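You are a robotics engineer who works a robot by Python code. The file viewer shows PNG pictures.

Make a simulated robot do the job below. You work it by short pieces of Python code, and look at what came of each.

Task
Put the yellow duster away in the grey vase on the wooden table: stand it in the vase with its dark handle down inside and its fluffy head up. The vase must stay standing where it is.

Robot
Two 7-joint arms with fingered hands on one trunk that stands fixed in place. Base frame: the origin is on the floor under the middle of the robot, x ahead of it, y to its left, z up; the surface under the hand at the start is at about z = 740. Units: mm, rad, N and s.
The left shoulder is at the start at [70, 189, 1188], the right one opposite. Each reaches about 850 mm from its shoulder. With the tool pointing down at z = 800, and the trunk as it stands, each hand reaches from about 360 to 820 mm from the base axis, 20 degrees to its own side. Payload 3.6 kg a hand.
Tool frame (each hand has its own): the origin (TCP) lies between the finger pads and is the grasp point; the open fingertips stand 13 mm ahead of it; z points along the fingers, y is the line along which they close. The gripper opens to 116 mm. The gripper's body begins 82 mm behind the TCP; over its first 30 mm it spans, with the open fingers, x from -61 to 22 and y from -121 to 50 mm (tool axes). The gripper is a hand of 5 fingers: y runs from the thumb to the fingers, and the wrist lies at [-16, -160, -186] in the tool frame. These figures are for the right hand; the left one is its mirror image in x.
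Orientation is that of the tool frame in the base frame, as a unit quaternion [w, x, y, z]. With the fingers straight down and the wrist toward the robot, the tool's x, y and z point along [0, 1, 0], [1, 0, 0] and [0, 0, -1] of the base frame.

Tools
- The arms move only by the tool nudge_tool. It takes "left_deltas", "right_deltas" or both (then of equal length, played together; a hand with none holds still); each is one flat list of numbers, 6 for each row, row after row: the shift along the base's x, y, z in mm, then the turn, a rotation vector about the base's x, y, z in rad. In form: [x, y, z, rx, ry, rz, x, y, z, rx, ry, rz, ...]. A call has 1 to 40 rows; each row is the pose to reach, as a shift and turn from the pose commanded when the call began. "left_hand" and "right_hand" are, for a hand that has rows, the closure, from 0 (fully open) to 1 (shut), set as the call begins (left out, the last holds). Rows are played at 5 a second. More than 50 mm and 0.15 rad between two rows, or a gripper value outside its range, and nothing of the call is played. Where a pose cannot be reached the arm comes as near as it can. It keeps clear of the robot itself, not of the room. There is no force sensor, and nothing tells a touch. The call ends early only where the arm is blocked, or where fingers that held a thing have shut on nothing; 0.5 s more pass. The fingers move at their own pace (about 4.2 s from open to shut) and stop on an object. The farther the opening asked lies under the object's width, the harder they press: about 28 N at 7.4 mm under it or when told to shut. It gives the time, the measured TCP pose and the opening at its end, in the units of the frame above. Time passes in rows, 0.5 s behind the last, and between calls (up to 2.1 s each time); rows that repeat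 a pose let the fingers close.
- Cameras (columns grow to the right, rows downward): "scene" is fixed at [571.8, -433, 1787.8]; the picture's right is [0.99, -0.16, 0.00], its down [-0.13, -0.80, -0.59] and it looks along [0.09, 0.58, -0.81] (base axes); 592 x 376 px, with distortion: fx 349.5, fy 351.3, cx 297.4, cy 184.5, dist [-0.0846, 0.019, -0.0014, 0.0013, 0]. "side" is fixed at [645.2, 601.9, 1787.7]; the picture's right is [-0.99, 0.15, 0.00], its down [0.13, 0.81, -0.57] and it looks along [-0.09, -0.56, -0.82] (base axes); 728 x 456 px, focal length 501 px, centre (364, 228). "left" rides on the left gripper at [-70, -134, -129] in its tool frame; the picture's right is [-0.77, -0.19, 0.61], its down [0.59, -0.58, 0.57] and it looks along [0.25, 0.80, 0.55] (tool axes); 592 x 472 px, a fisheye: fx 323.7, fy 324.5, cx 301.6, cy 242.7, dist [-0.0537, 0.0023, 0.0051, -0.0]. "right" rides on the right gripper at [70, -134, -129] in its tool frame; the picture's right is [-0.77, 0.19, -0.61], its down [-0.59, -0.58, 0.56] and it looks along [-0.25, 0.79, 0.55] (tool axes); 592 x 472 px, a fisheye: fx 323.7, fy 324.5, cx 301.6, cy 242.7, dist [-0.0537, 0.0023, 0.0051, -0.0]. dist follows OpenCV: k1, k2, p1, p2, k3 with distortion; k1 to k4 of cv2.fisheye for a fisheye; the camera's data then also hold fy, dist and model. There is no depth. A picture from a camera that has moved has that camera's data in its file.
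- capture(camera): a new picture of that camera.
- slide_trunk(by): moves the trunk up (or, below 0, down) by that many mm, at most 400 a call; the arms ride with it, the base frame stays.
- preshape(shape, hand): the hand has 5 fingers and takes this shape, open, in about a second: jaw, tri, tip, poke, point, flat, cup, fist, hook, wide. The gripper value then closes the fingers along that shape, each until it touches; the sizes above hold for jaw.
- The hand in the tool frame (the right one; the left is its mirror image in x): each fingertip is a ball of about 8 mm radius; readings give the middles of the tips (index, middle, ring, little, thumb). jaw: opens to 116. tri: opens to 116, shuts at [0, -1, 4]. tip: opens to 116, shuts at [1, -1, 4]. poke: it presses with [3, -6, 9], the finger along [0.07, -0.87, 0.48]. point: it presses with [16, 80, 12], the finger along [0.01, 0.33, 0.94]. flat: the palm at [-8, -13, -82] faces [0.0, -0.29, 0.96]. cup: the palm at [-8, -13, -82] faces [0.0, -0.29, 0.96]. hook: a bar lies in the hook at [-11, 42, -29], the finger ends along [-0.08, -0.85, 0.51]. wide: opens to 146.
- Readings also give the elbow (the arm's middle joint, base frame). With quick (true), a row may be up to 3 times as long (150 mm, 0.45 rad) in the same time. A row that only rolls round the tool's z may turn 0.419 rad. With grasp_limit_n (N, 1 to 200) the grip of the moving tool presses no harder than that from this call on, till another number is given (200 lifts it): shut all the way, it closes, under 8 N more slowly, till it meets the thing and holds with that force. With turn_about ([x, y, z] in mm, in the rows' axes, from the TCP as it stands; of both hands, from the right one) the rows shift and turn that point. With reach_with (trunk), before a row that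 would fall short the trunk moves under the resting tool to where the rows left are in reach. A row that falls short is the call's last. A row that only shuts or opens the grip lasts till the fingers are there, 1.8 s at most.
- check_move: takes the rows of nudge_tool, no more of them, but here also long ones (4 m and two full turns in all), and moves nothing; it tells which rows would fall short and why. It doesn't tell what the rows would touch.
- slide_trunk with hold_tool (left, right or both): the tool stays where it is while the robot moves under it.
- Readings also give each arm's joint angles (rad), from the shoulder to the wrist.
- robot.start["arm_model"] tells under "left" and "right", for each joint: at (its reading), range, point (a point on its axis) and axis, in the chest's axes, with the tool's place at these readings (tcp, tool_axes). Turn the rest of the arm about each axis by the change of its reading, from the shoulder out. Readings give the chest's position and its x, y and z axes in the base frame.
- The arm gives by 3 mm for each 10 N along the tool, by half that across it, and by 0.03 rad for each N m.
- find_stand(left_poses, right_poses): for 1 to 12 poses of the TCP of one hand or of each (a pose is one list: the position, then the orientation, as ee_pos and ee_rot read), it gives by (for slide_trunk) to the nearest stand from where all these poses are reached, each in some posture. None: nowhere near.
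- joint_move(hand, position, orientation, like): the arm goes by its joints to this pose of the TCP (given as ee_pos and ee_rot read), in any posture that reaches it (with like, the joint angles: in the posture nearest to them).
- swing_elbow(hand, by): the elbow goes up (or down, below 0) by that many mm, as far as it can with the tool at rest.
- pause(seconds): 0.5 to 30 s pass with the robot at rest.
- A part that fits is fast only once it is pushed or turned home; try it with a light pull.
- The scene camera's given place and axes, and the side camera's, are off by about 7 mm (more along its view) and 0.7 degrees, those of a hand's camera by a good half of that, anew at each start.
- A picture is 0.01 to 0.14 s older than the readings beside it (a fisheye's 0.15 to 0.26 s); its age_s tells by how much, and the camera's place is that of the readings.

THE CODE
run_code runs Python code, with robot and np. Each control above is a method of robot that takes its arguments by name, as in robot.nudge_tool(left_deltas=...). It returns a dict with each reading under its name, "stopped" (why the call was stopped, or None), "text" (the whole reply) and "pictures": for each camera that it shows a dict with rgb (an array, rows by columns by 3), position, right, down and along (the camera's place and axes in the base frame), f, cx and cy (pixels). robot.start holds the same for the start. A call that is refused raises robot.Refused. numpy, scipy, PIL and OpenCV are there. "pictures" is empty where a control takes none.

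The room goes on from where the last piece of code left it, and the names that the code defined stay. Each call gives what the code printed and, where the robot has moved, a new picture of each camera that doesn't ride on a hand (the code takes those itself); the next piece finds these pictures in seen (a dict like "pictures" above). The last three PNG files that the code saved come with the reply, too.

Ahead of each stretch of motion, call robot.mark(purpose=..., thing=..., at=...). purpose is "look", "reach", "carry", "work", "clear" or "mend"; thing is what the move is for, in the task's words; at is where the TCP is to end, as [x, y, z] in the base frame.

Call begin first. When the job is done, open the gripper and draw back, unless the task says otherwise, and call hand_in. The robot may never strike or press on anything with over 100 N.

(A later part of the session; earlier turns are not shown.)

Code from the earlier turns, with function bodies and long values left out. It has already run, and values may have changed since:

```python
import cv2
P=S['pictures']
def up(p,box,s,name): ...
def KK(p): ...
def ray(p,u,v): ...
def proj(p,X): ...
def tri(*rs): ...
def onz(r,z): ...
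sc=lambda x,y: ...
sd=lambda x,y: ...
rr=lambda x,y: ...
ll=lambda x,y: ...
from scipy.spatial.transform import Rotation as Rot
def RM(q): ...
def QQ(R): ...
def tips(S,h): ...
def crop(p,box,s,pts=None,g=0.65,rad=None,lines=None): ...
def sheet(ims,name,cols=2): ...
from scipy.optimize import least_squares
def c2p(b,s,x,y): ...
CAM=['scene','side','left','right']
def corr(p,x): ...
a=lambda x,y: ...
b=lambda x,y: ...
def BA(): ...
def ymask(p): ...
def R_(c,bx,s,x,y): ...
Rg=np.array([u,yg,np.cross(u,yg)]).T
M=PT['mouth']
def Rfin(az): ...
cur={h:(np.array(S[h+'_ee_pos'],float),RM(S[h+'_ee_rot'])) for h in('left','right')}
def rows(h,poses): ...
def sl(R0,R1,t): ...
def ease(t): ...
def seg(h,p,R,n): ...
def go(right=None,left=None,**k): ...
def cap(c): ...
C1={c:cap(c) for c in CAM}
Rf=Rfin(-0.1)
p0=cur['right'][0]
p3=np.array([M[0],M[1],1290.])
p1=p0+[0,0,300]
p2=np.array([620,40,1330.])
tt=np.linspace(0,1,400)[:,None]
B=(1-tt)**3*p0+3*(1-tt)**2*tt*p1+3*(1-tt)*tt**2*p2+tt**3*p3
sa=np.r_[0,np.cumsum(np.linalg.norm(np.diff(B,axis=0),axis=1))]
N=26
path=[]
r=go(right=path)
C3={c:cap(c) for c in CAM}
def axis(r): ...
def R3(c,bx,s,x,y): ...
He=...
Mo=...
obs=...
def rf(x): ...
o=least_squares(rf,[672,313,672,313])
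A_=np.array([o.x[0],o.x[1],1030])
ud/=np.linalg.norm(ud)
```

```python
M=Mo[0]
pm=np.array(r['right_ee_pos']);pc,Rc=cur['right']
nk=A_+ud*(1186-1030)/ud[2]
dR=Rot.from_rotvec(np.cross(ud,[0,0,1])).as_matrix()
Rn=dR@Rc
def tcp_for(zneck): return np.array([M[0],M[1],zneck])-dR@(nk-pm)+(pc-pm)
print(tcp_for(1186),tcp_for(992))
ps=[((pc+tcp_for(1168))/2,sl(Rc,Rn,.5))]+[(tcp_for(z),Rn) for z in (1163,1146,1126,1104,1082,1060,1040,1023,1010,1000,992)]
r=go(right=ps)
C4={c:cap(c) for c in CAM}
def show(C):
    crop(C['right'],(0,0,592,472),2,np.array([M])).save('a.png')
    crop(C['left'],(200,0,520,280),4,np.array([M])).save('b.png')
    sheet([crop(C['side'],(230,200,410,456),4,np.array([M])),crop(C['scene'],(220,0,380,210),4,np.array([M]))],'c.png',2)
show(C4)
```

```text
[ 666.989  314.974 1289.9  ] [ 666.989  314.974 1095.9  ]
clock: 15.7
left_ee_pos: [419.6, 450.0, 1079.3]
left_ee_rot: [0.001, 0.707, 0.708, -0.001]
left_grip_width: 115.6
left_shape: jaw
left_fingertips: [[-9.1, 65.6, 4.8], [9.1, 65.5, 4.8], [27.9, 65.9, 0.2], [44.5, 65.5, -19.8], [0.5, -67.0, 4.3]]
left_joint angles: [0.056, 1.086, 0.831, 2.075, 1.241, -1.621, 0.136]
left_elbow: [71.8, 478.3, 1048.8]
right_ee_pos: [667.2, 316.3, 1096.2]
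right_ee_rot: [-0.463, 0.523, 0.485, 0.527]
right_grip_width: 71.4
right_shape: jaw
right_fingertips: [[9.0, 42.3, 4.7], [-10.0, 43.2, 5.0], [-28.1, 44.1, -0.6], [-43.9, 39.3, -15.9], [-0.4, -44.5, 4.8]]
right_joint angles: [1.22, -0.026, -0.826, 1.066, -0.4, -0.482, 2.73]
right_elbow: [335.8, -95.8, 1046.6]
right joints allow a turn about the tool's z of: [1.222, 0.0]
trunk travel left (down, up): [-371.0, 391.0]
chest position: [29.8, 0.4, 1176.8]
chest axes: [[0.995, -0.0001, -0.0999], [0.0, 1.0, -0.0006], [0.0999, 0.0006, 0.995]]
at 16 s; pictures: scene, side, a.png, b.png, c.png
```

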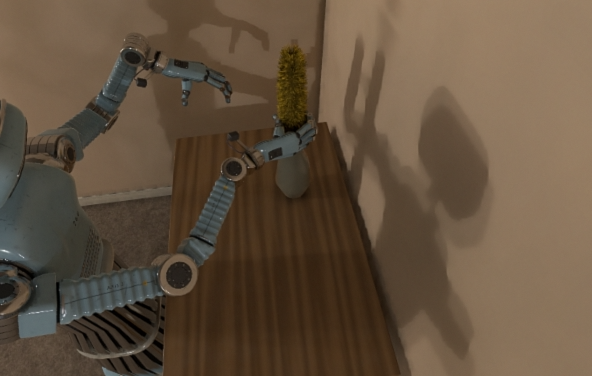

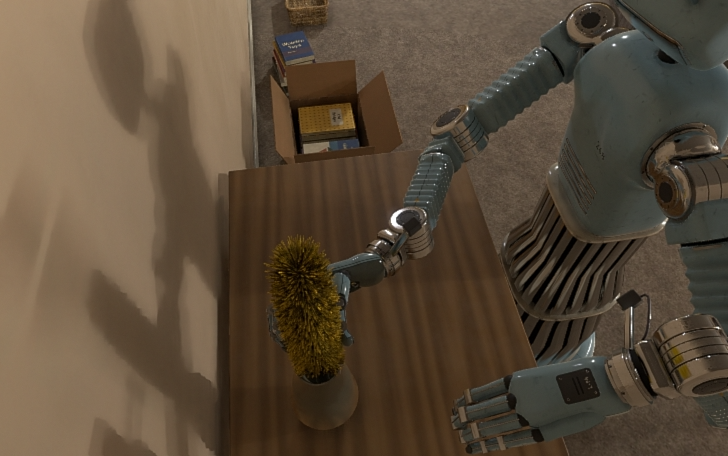

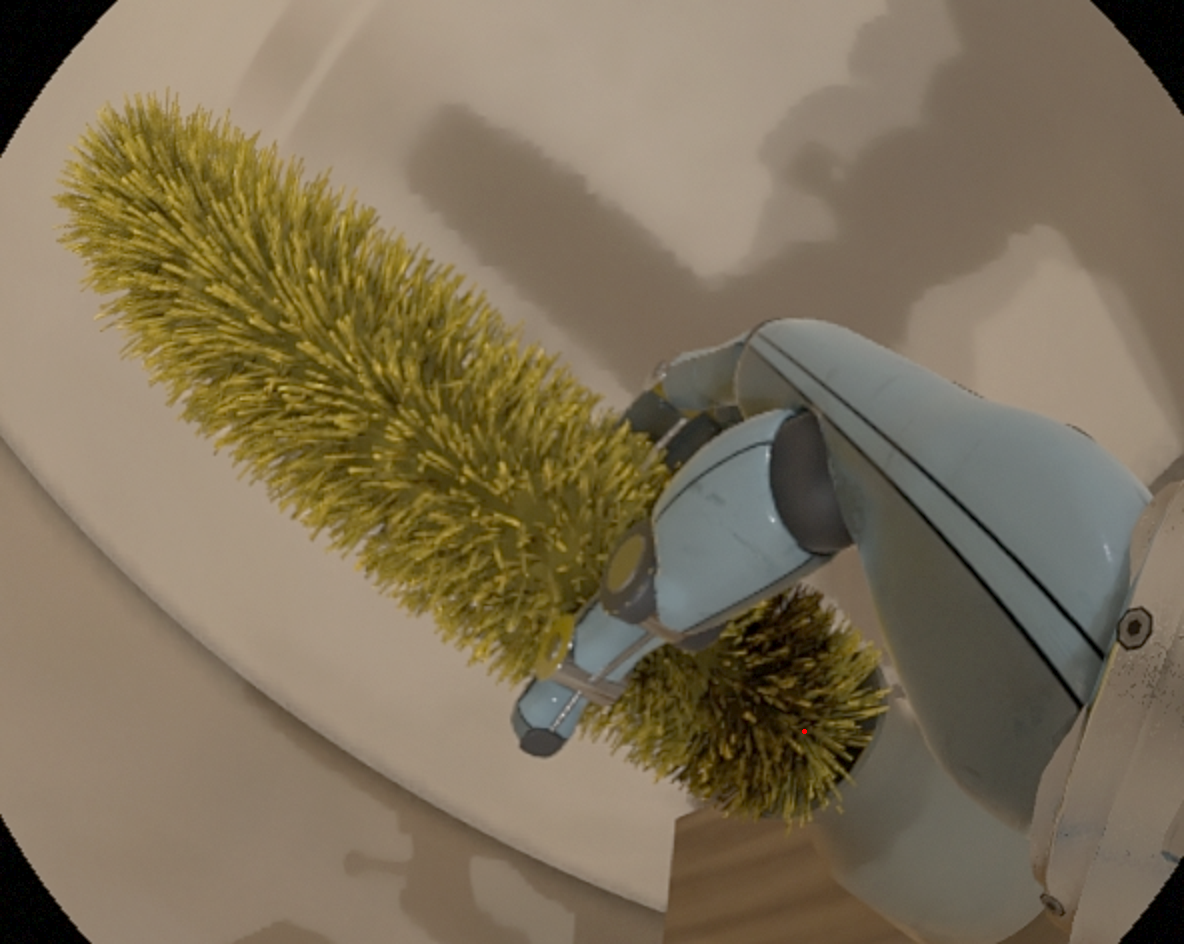

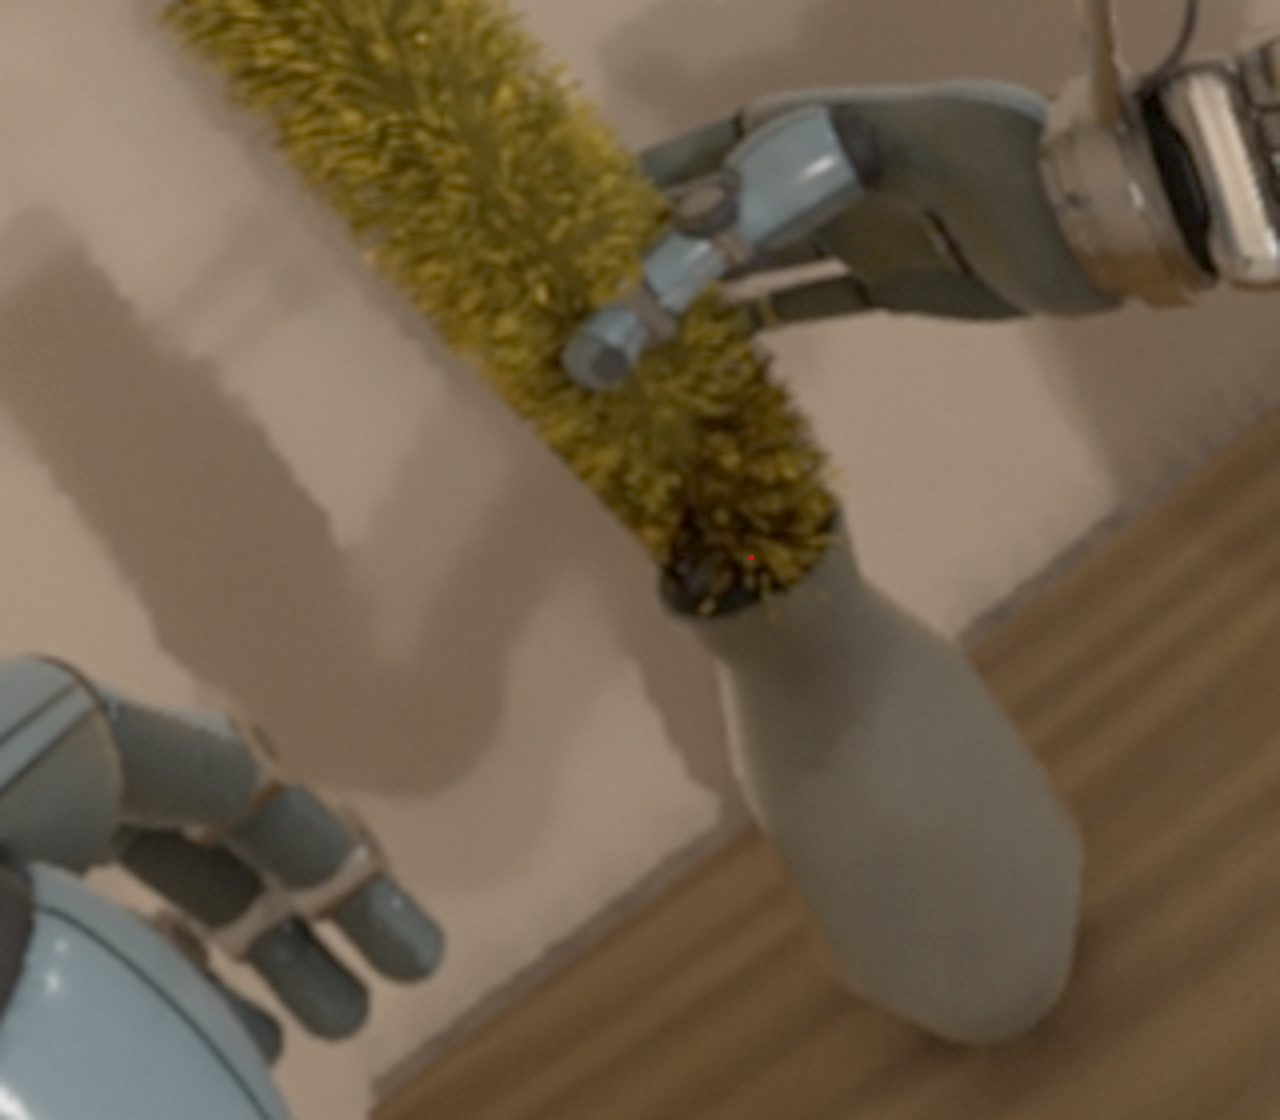

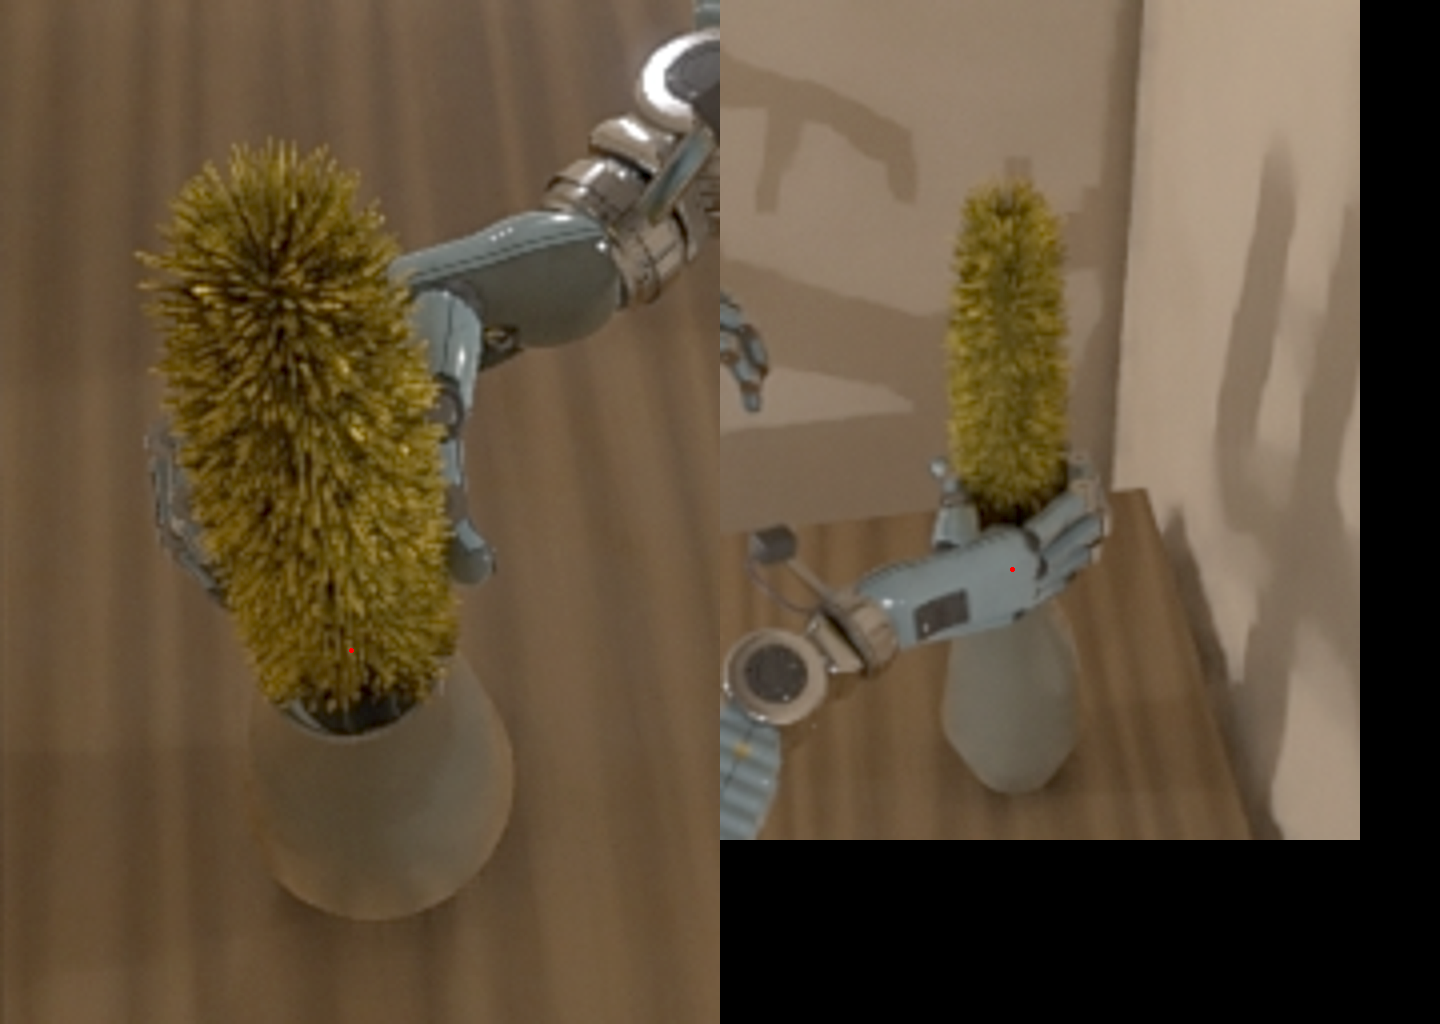

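```python
def shift(a,b,box):
    g=lambda p:cv2.cvtColor(np.asarray(p['rgb']).astype('uint8'),cv2.COLOR_RGB2GRAY)[box[1]:box[3],box[0]:box[2]].astype('float32')
    A=g(a);B=g(b);w=cv2.createHanningWindow(A.shape[::-1],cv2.CV_32F)
    s,q=cv2.phaseCorrelate(A-A.mean(),B-B.mean(),w);return np.round(s,2),round(q,2)
bxs=[(60,80,124,144),(190,200,254,264),(335,335,399,399)]
print([shift(C3['right'],C4['right'],b) for b in bxs])
r=go(right=seg('right',cur['right'][0]+[1.5,1,-11],Rn,3))
print(cur['right'][0],QQ(Rn))
C5={c:cap(c) for c in CAM}
print([shift(C4['right'],C5['right'],b) for b in bxs],shift(C4['side'],C5['side'],(290,392,370,440)))
show(C5)
```

```text
[(array([-0.02, -0.84]), 0.73), (array([-0.8 , -0.63]), 0.78), (array([-0.95, -0.22]), 0.31)]
clock: 17.3
left_ee_pos: [419.6, 450.0, 1079.4]
left_ee_rot: [0.001, 0.706, 0.708, -0.001]
left_grip_width: 115.6
left_shape: jaw
left_fingertips: [[-9.1, 65.6, 4.8], [9.1, 65.5, 4.8], [27.9, 65.9, 0.2], [44.5, 65.5, -19.8], [0.5, -67.0, 4.3]]
left_joint angles: [0.054, 1.084, 0.829, 2.075, 1.239, -1.62, 0.136]
left_elbow: [68.4, 473.4, 1049.7]
right_ee_pos: [668.5, 317.5, 1084.3]
right_ee_rot: [-0.463, 0.523, 0.485, 0.527]
right_grip_width: 71.4
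right_shape: jaw
right_fingertips: [[7.3, 43.3, 5.9], [-10.0, 43.2, 5.0], [-27.8, 44.0, -1.1], [-44.4, 38.6, -15.6], [-0.4, -44.5, 4.8]]
right_joint angles: [1.227, -0.023, -0.866, 1.033, -0.454, -0.468, 2.822]
right_elbow: [337.5, -98.6, 1047.2]
right joints allow a turn about the tool's z of: [1.222, 0.0]
trunk travel left (down, up): [-371.0, 391.0]
chest position: [30.2, 1.4, 1177.6]
chest axes: [[0.995, -0.0001, -0.0994], [0.0, 1.0, -0.0005], [0.0994, 0.0005, 0.995]]
[ 668.489  315.974 1084.9  ] [np.float64(-0.4626127710588543), np.float64(0.5230591236267672), np.float64(0.4860268352864115), np.float64(0.5255249686033214)]
[(array([ 1.33, -0.81]), 0.8), (array([-1.  , -1.09]), 0.81), (array([-0.74,  0.59]), 0.5)] (array([0.06, 0.04]), 0.95)
at 17 s; pictures: scene, side, a.png, b.png, c.png
```

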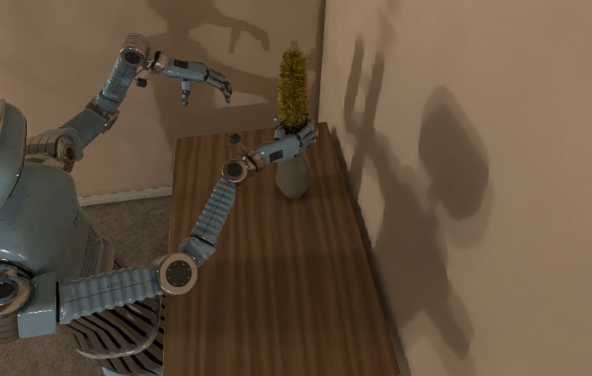

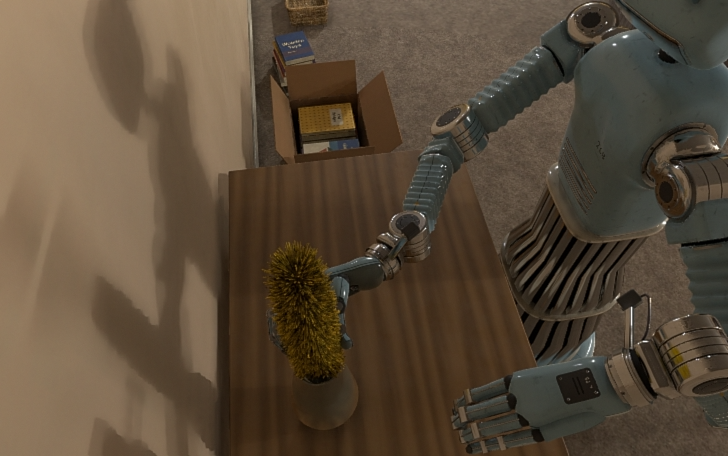

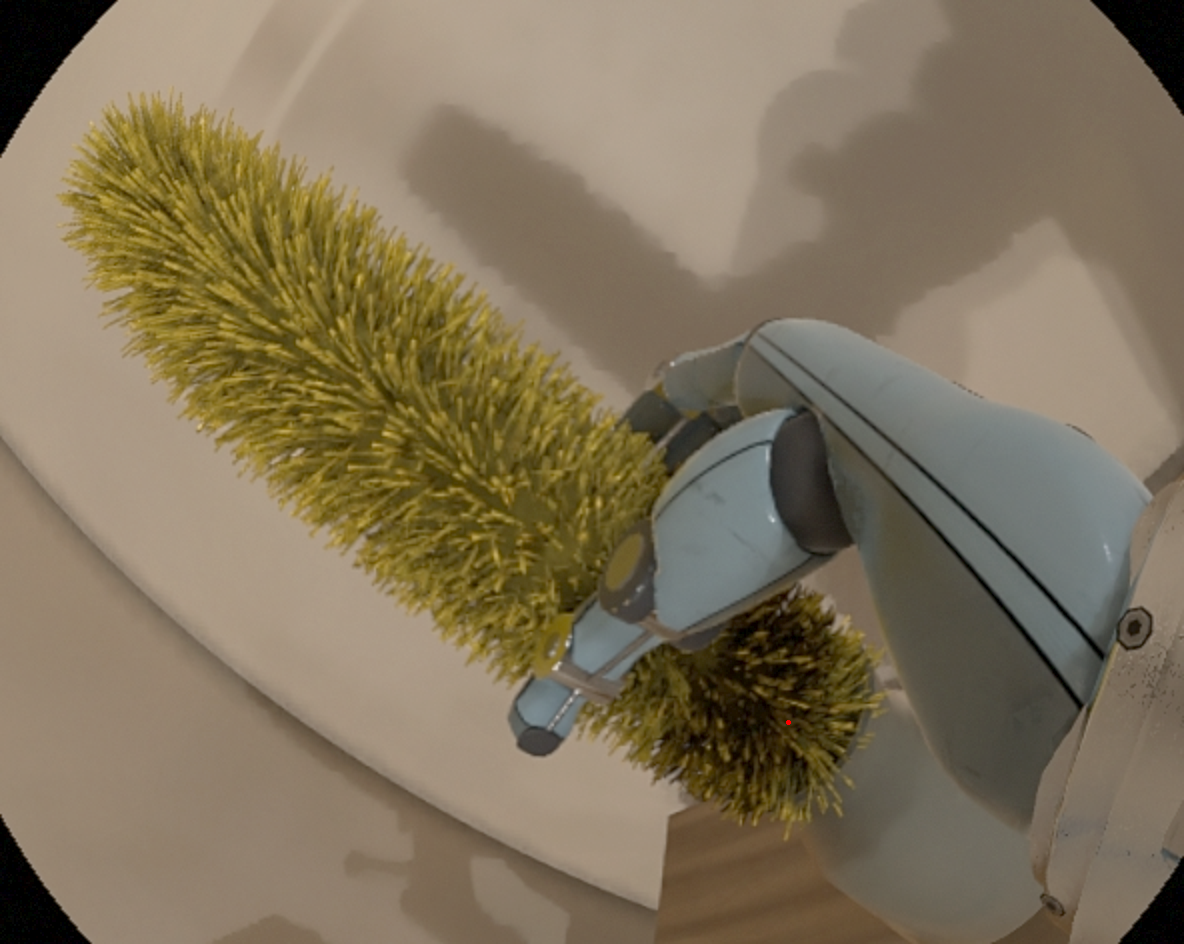

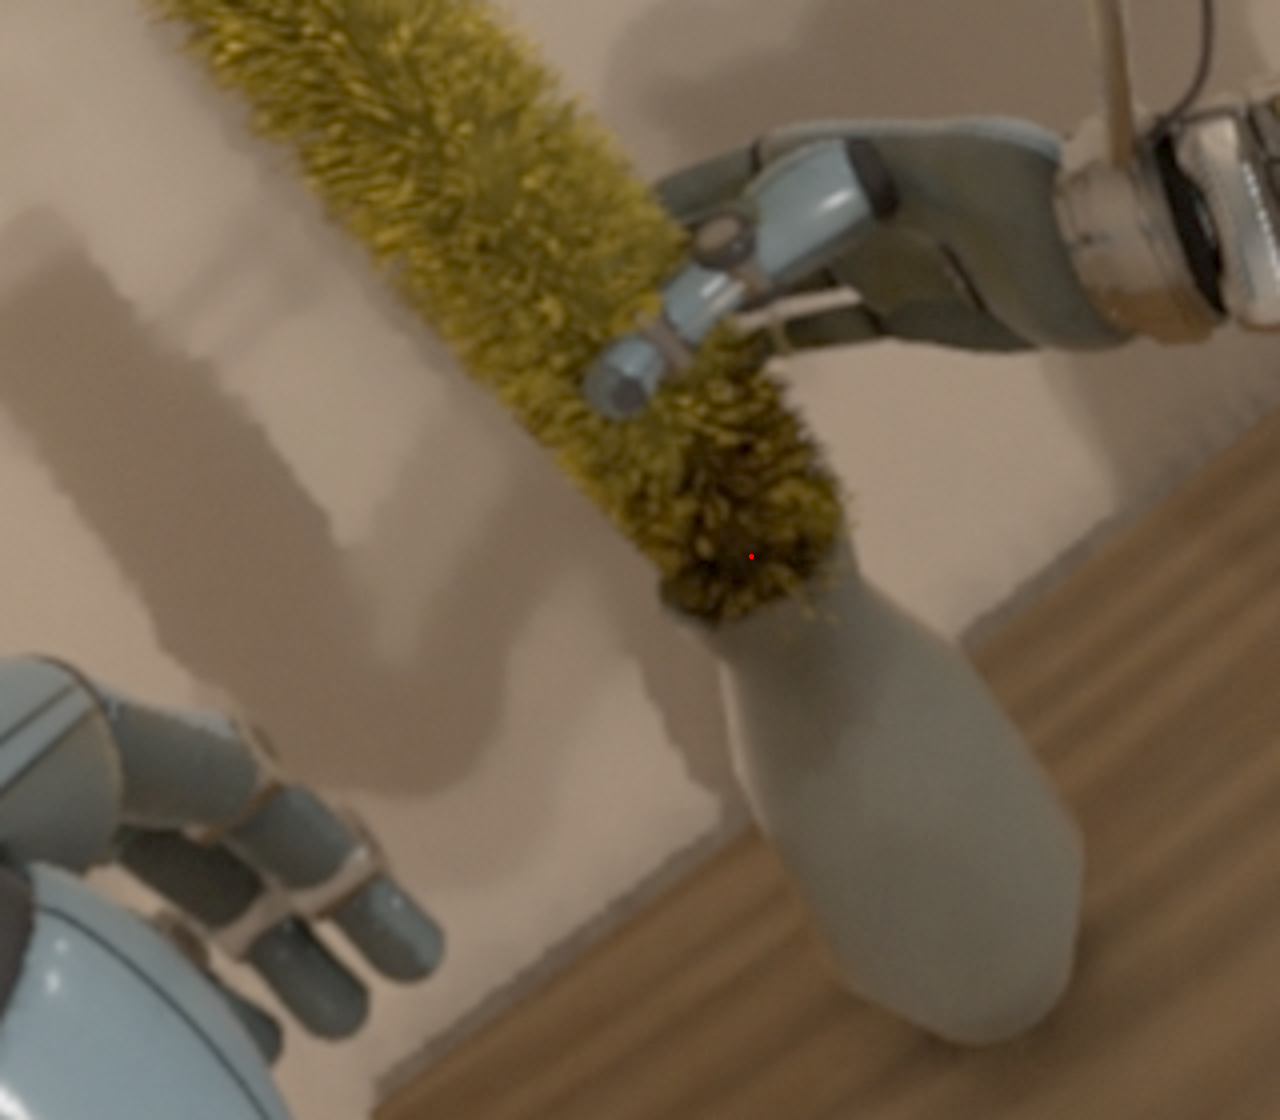

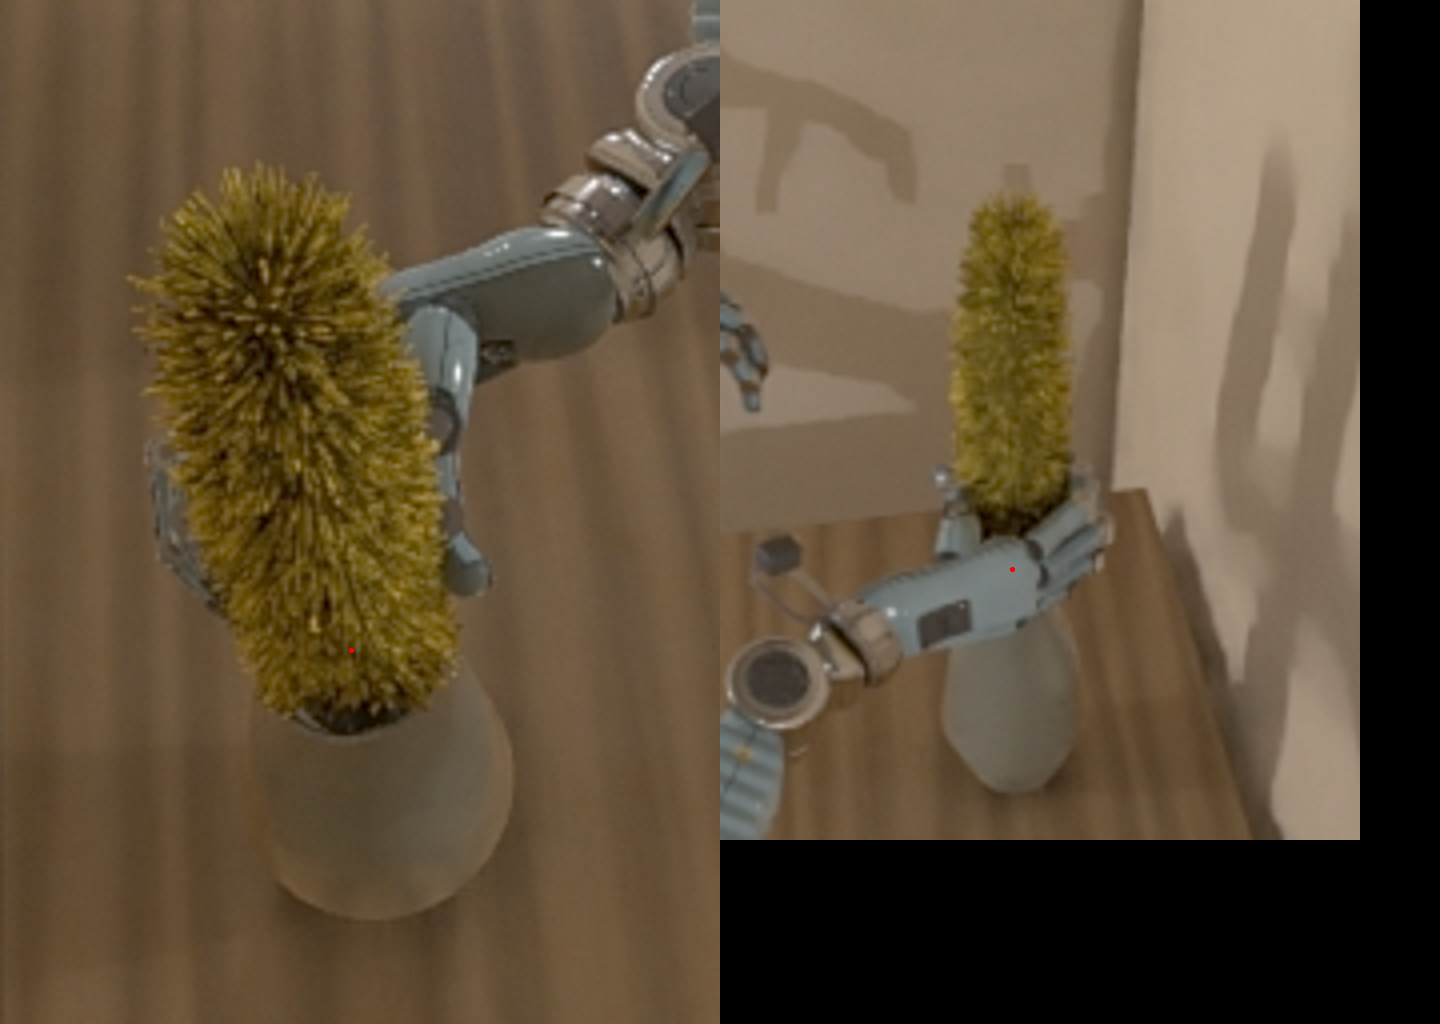

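```python
pc=cur['right'][0]
back=pc-150*Rn[:,2]+[-15,0,25]
robot.mark(purpose='clear',thing='yellow duster',at=[float(v) for v in back])
r=go(right=[cur['right']],right_hand=0.0)
C6={c:cap(c) for c in CAM}
print(shift(C4['side'],C6['side'],(290,392,370,440)))
show(C6)
out=[(pc-150*Rn[:,2]*ease(i/7)+np.array([-15,0,0])*ease(i/7)**3+np.array([0,0,25])*ease(i/7),Rn) for i in range(1,8)]
print(robot.check_move(right_deltas=rows('right',out))['text'])
```

```text
clock: 18.9
left_ee_pos: [419.5, 449.9, 1079.4]
left_ee_rot: [0.001, 0.706, 0.708, -0.001]
left_grip_width: 115.6
left_shape: jaw
left_fingertips: [[-9.1, 65.6, 4.8], [9.1, 65.5, 4.8], [27.9, 65.9, 0.2], [44.5, 65.5, -19.8], [0.5, -67.0, 4.3]]
left_joint angles: [0.054, 1.084, 0.829, 2.075, 1.239, -1.62, 0.136]
left_elbow: [68.4, 473.4, 1049.7]
right_ee_pos: [668.5, 317.5, 1084.5]
right_ee_rot: [-0.463, 0.524, 0.485, 0.525]
right_grip_width: 115.8
right_shape: jaw
right_fingertips: [[7.5, 66.1, 4.0], [-10.5, 66.4, 5.8], [-28.3, 66.6, 0.0], [-43.0, 66.5, -19.6], [-0.2, -66.8, 3.7]]
right_joint angles: [1.227, -0.023, -0.866, 1.033, -0.454, -0.468, 2.822]
right_elbow: [337.5, -98.6, 1047.2]
right joints allow a turn about the tool's z of: [1.222, 0.0]
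trunk travel left (down, up): [-371.0, 391.0]
chest position: [30.2, 1.4, 1177.6]
chest axes: [[0.9951, 0.0, -0.0993], [0.0, 1.0, -0.0005], [0.0993, 0.0005, 0.9951]]
(array([0.12, 0.02]), 0.97)
every row is in reach
right fingertips at the last pose, as now bent (base frame): [[704.0, 166.0, 1123.0], [705.0, 165.0, 1105.0], [705.0, 160.0, 1087.0], [703.0, 141.0, 1072.0], [572.0, 178.0, 1112.0]]
at 19 s; pictures: scene, side, a.png, b.png, c.png
```

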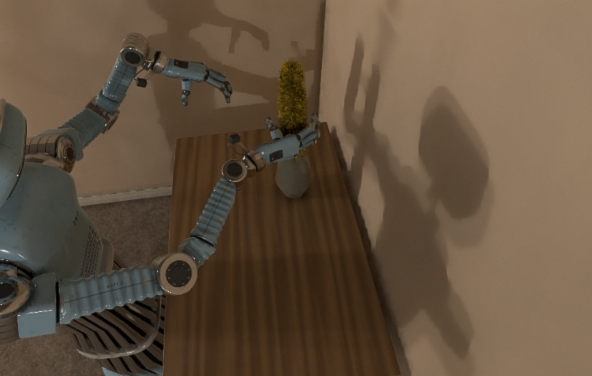

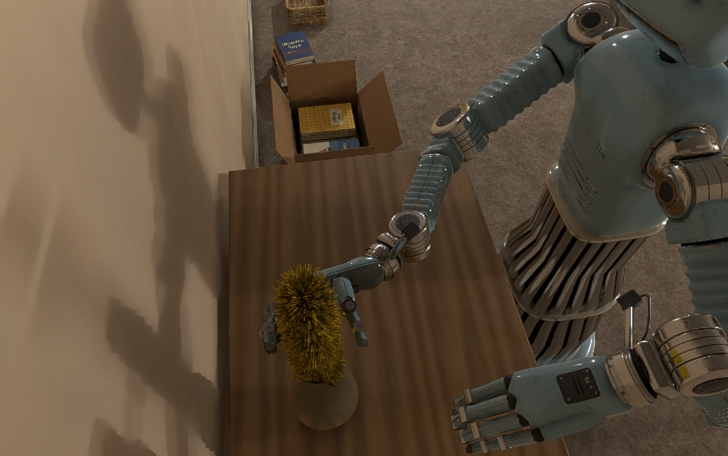

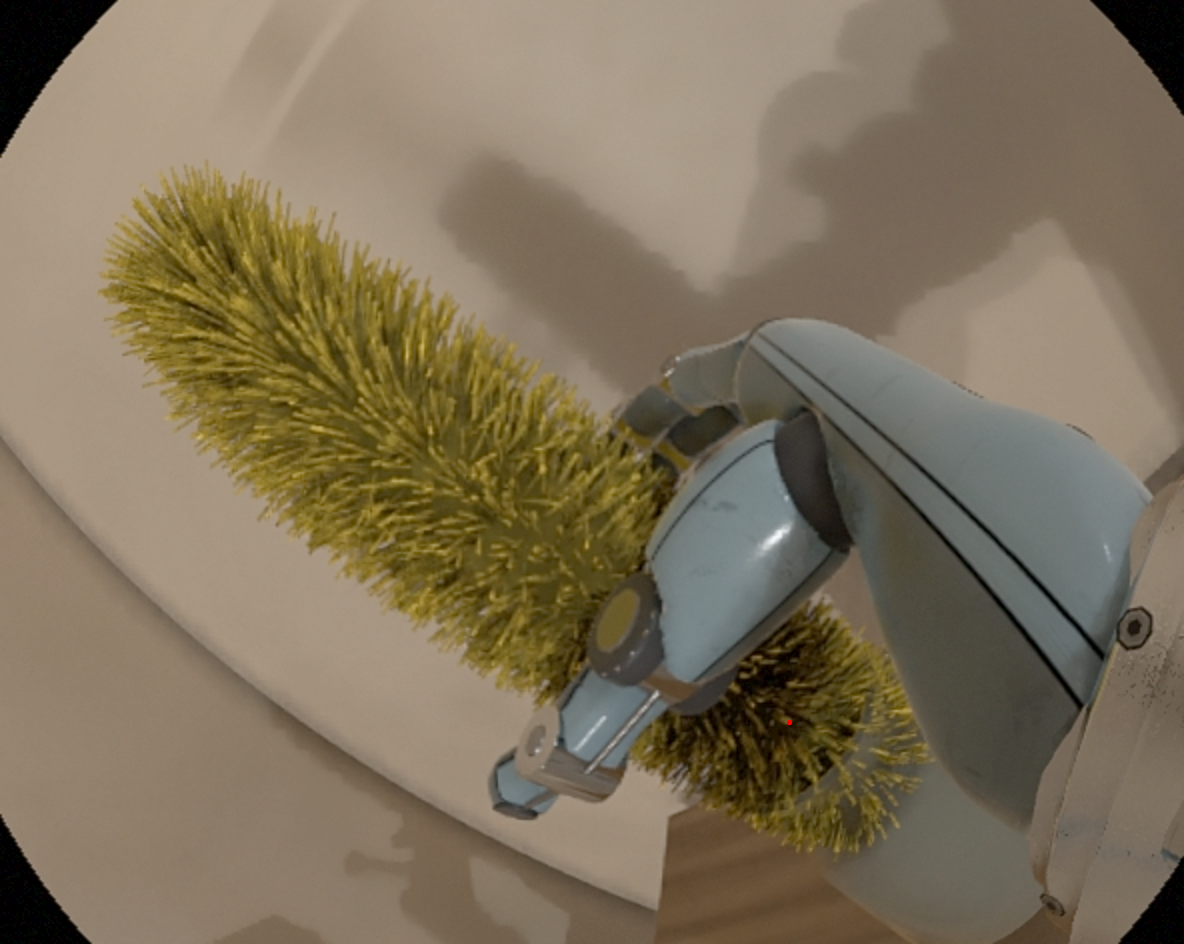

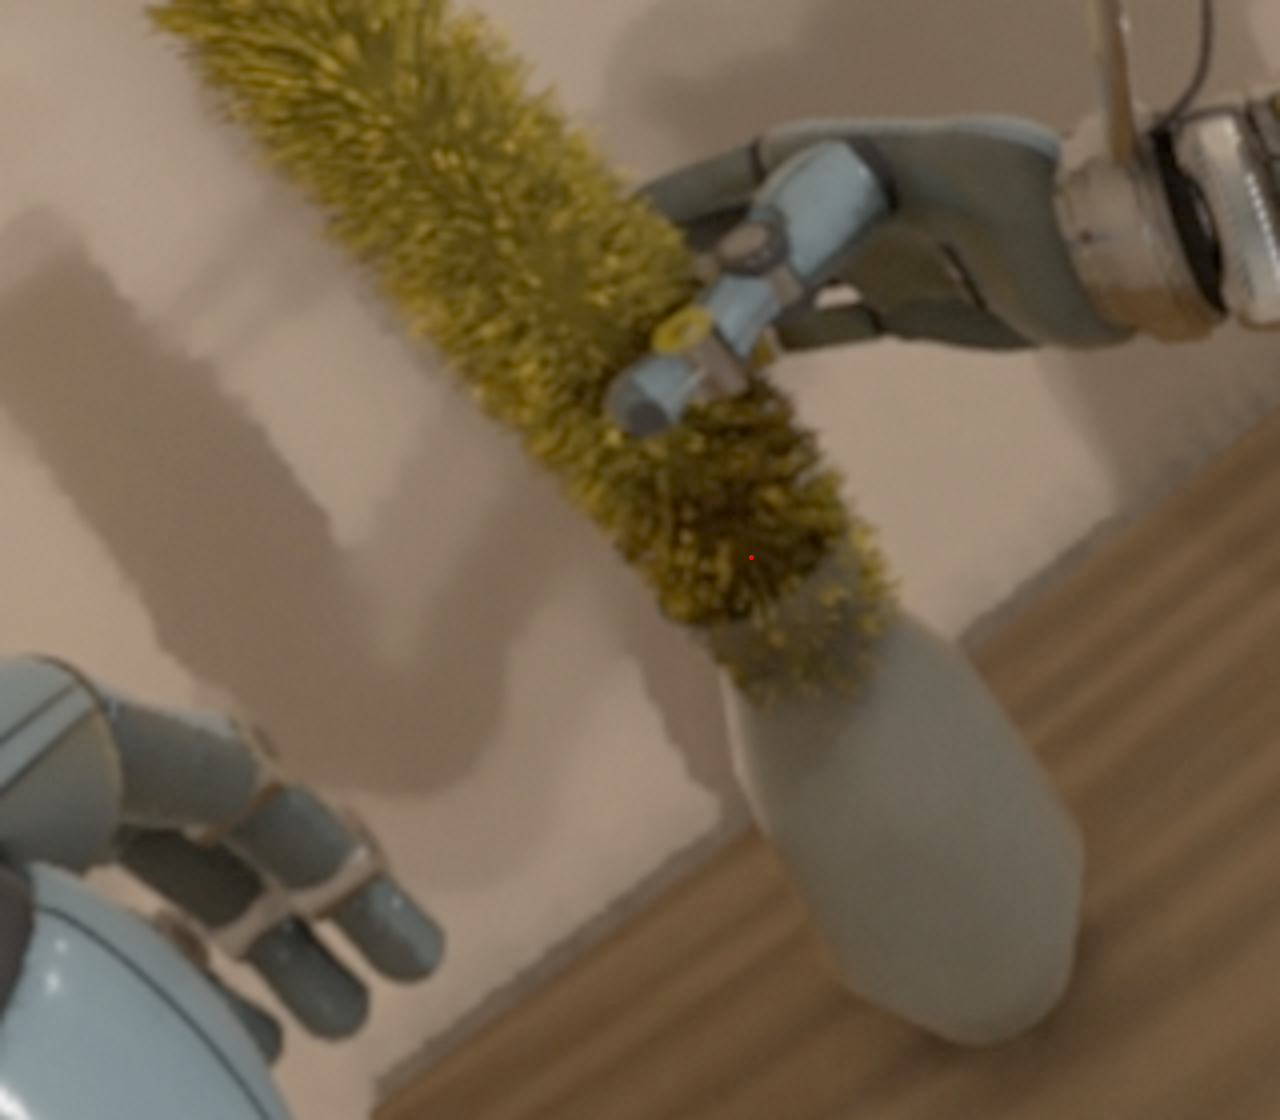

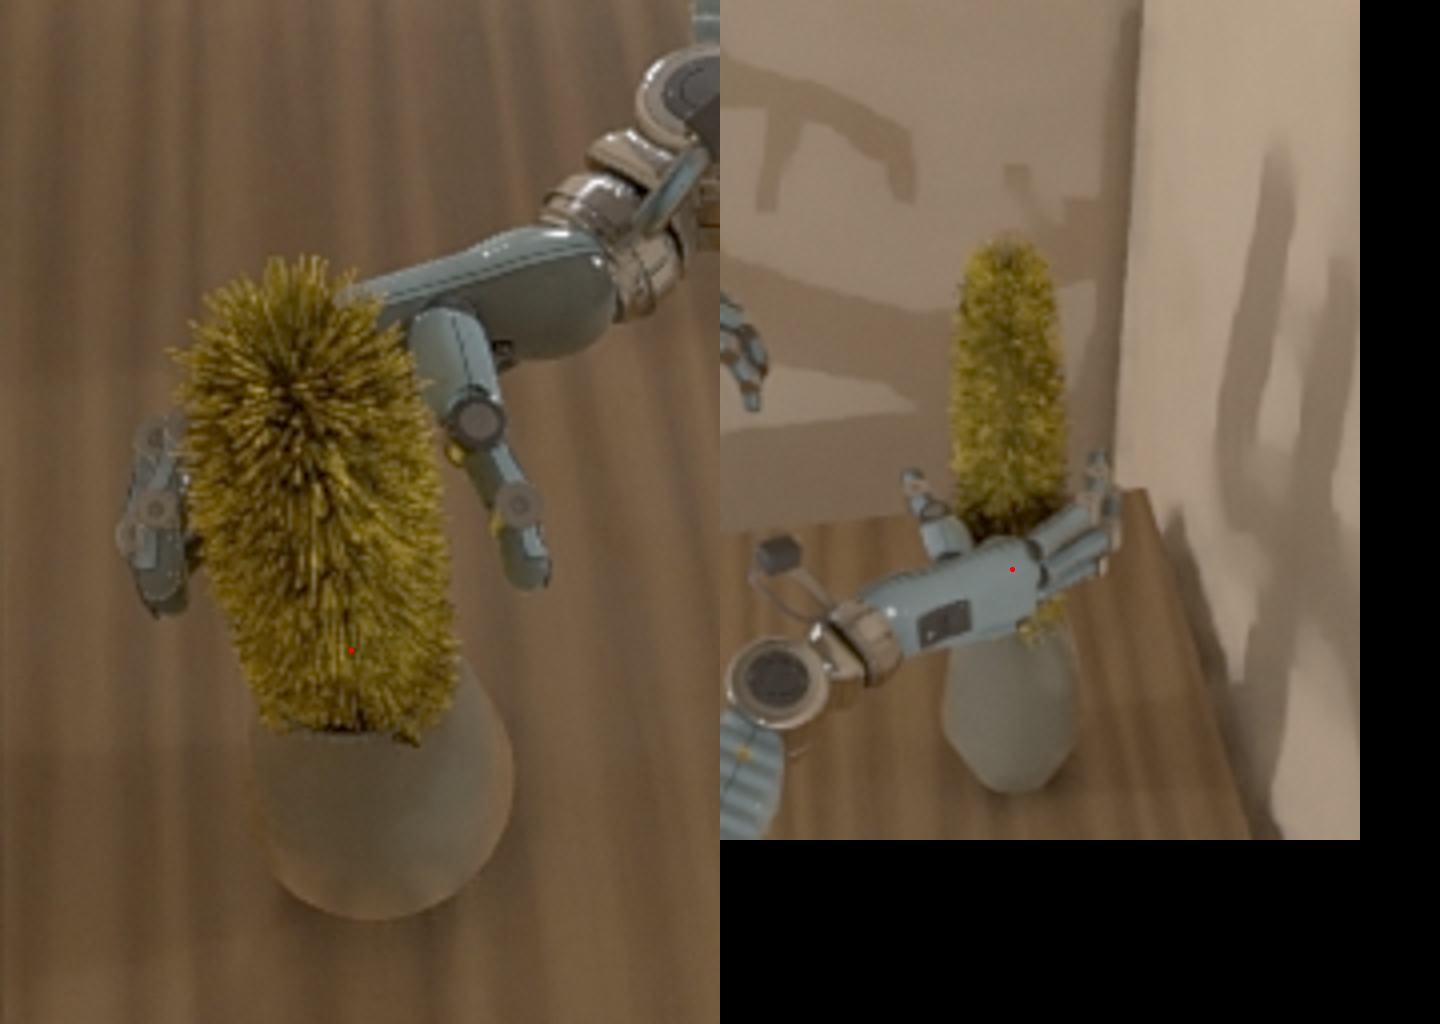

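```python
r=go(right=out)
C7={c:cap(c) for c in CAM}
print('vase shift px',shift(P['side'],C7['side'],(290,392,370,440)),'duster shift px',shift(C6['scene'],C7['scene'],(270,55,315,112)))
show(C7)
```

```text
clock: 20.9
left_ee_pos: [419.5, 450.0, 1079.4]
left_ee_rot: [0.001, 0.706, 0.708, -0.001]
left_grip_width: 115.6
left_shape: jaw
left_fingertips: [[-9.1, 65.6, 4.8], [9.1, 65.5, 4.8], [27.9, 65.9, 0.2], [44.5, 65.5, -19.8], [0.5, -67.0, 4.3]]
left_joint angles: [0.054, 1.084, 0.831, 2.075, 1.239, -1.621, 0.136]
left_elbow: [68.4, 473.4, 1049.7]
right_ee_pos: [638.1, 166.7, 1113.6]
right_ee_rot: [-0.462, 0.524, 0.485, 0.526]
right_grip_width: 115.9
right_shape: jaw
right_fingertips: [[7.5, 66.1, 4.0], [-10.5, 66.4, 5.8], [-28.3, 66.6, 0.0], [-43.0, 66.5, -19.6], [-0.2, -66.8, 3.7]]
right_joint angles: [1.014, 0.421, -0.815, 1.688, -0.098, -0.616, 2.545]
right_elbow: [328.2, -246.9, 1020.6]
right joints allow a turn about the tool's z of: [1.745, -1.222]
trunk travel left (down, up): [-371.0, 391.0]
chest position: [30.2, 1.3, 1177.6]
chest axes: [[0.9951, -0.0001, -0.0994], [0.0, 1.0, -0.0005], [0.0994, 0.0005, 0.9951]]
vase shift px (array([ 0.04, -0.01]), 0.99) duster shift px (array([0.51, 0.15]), 0.92)
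at 21 s; pictures: scene, side, a.png, b.png, c.png
```

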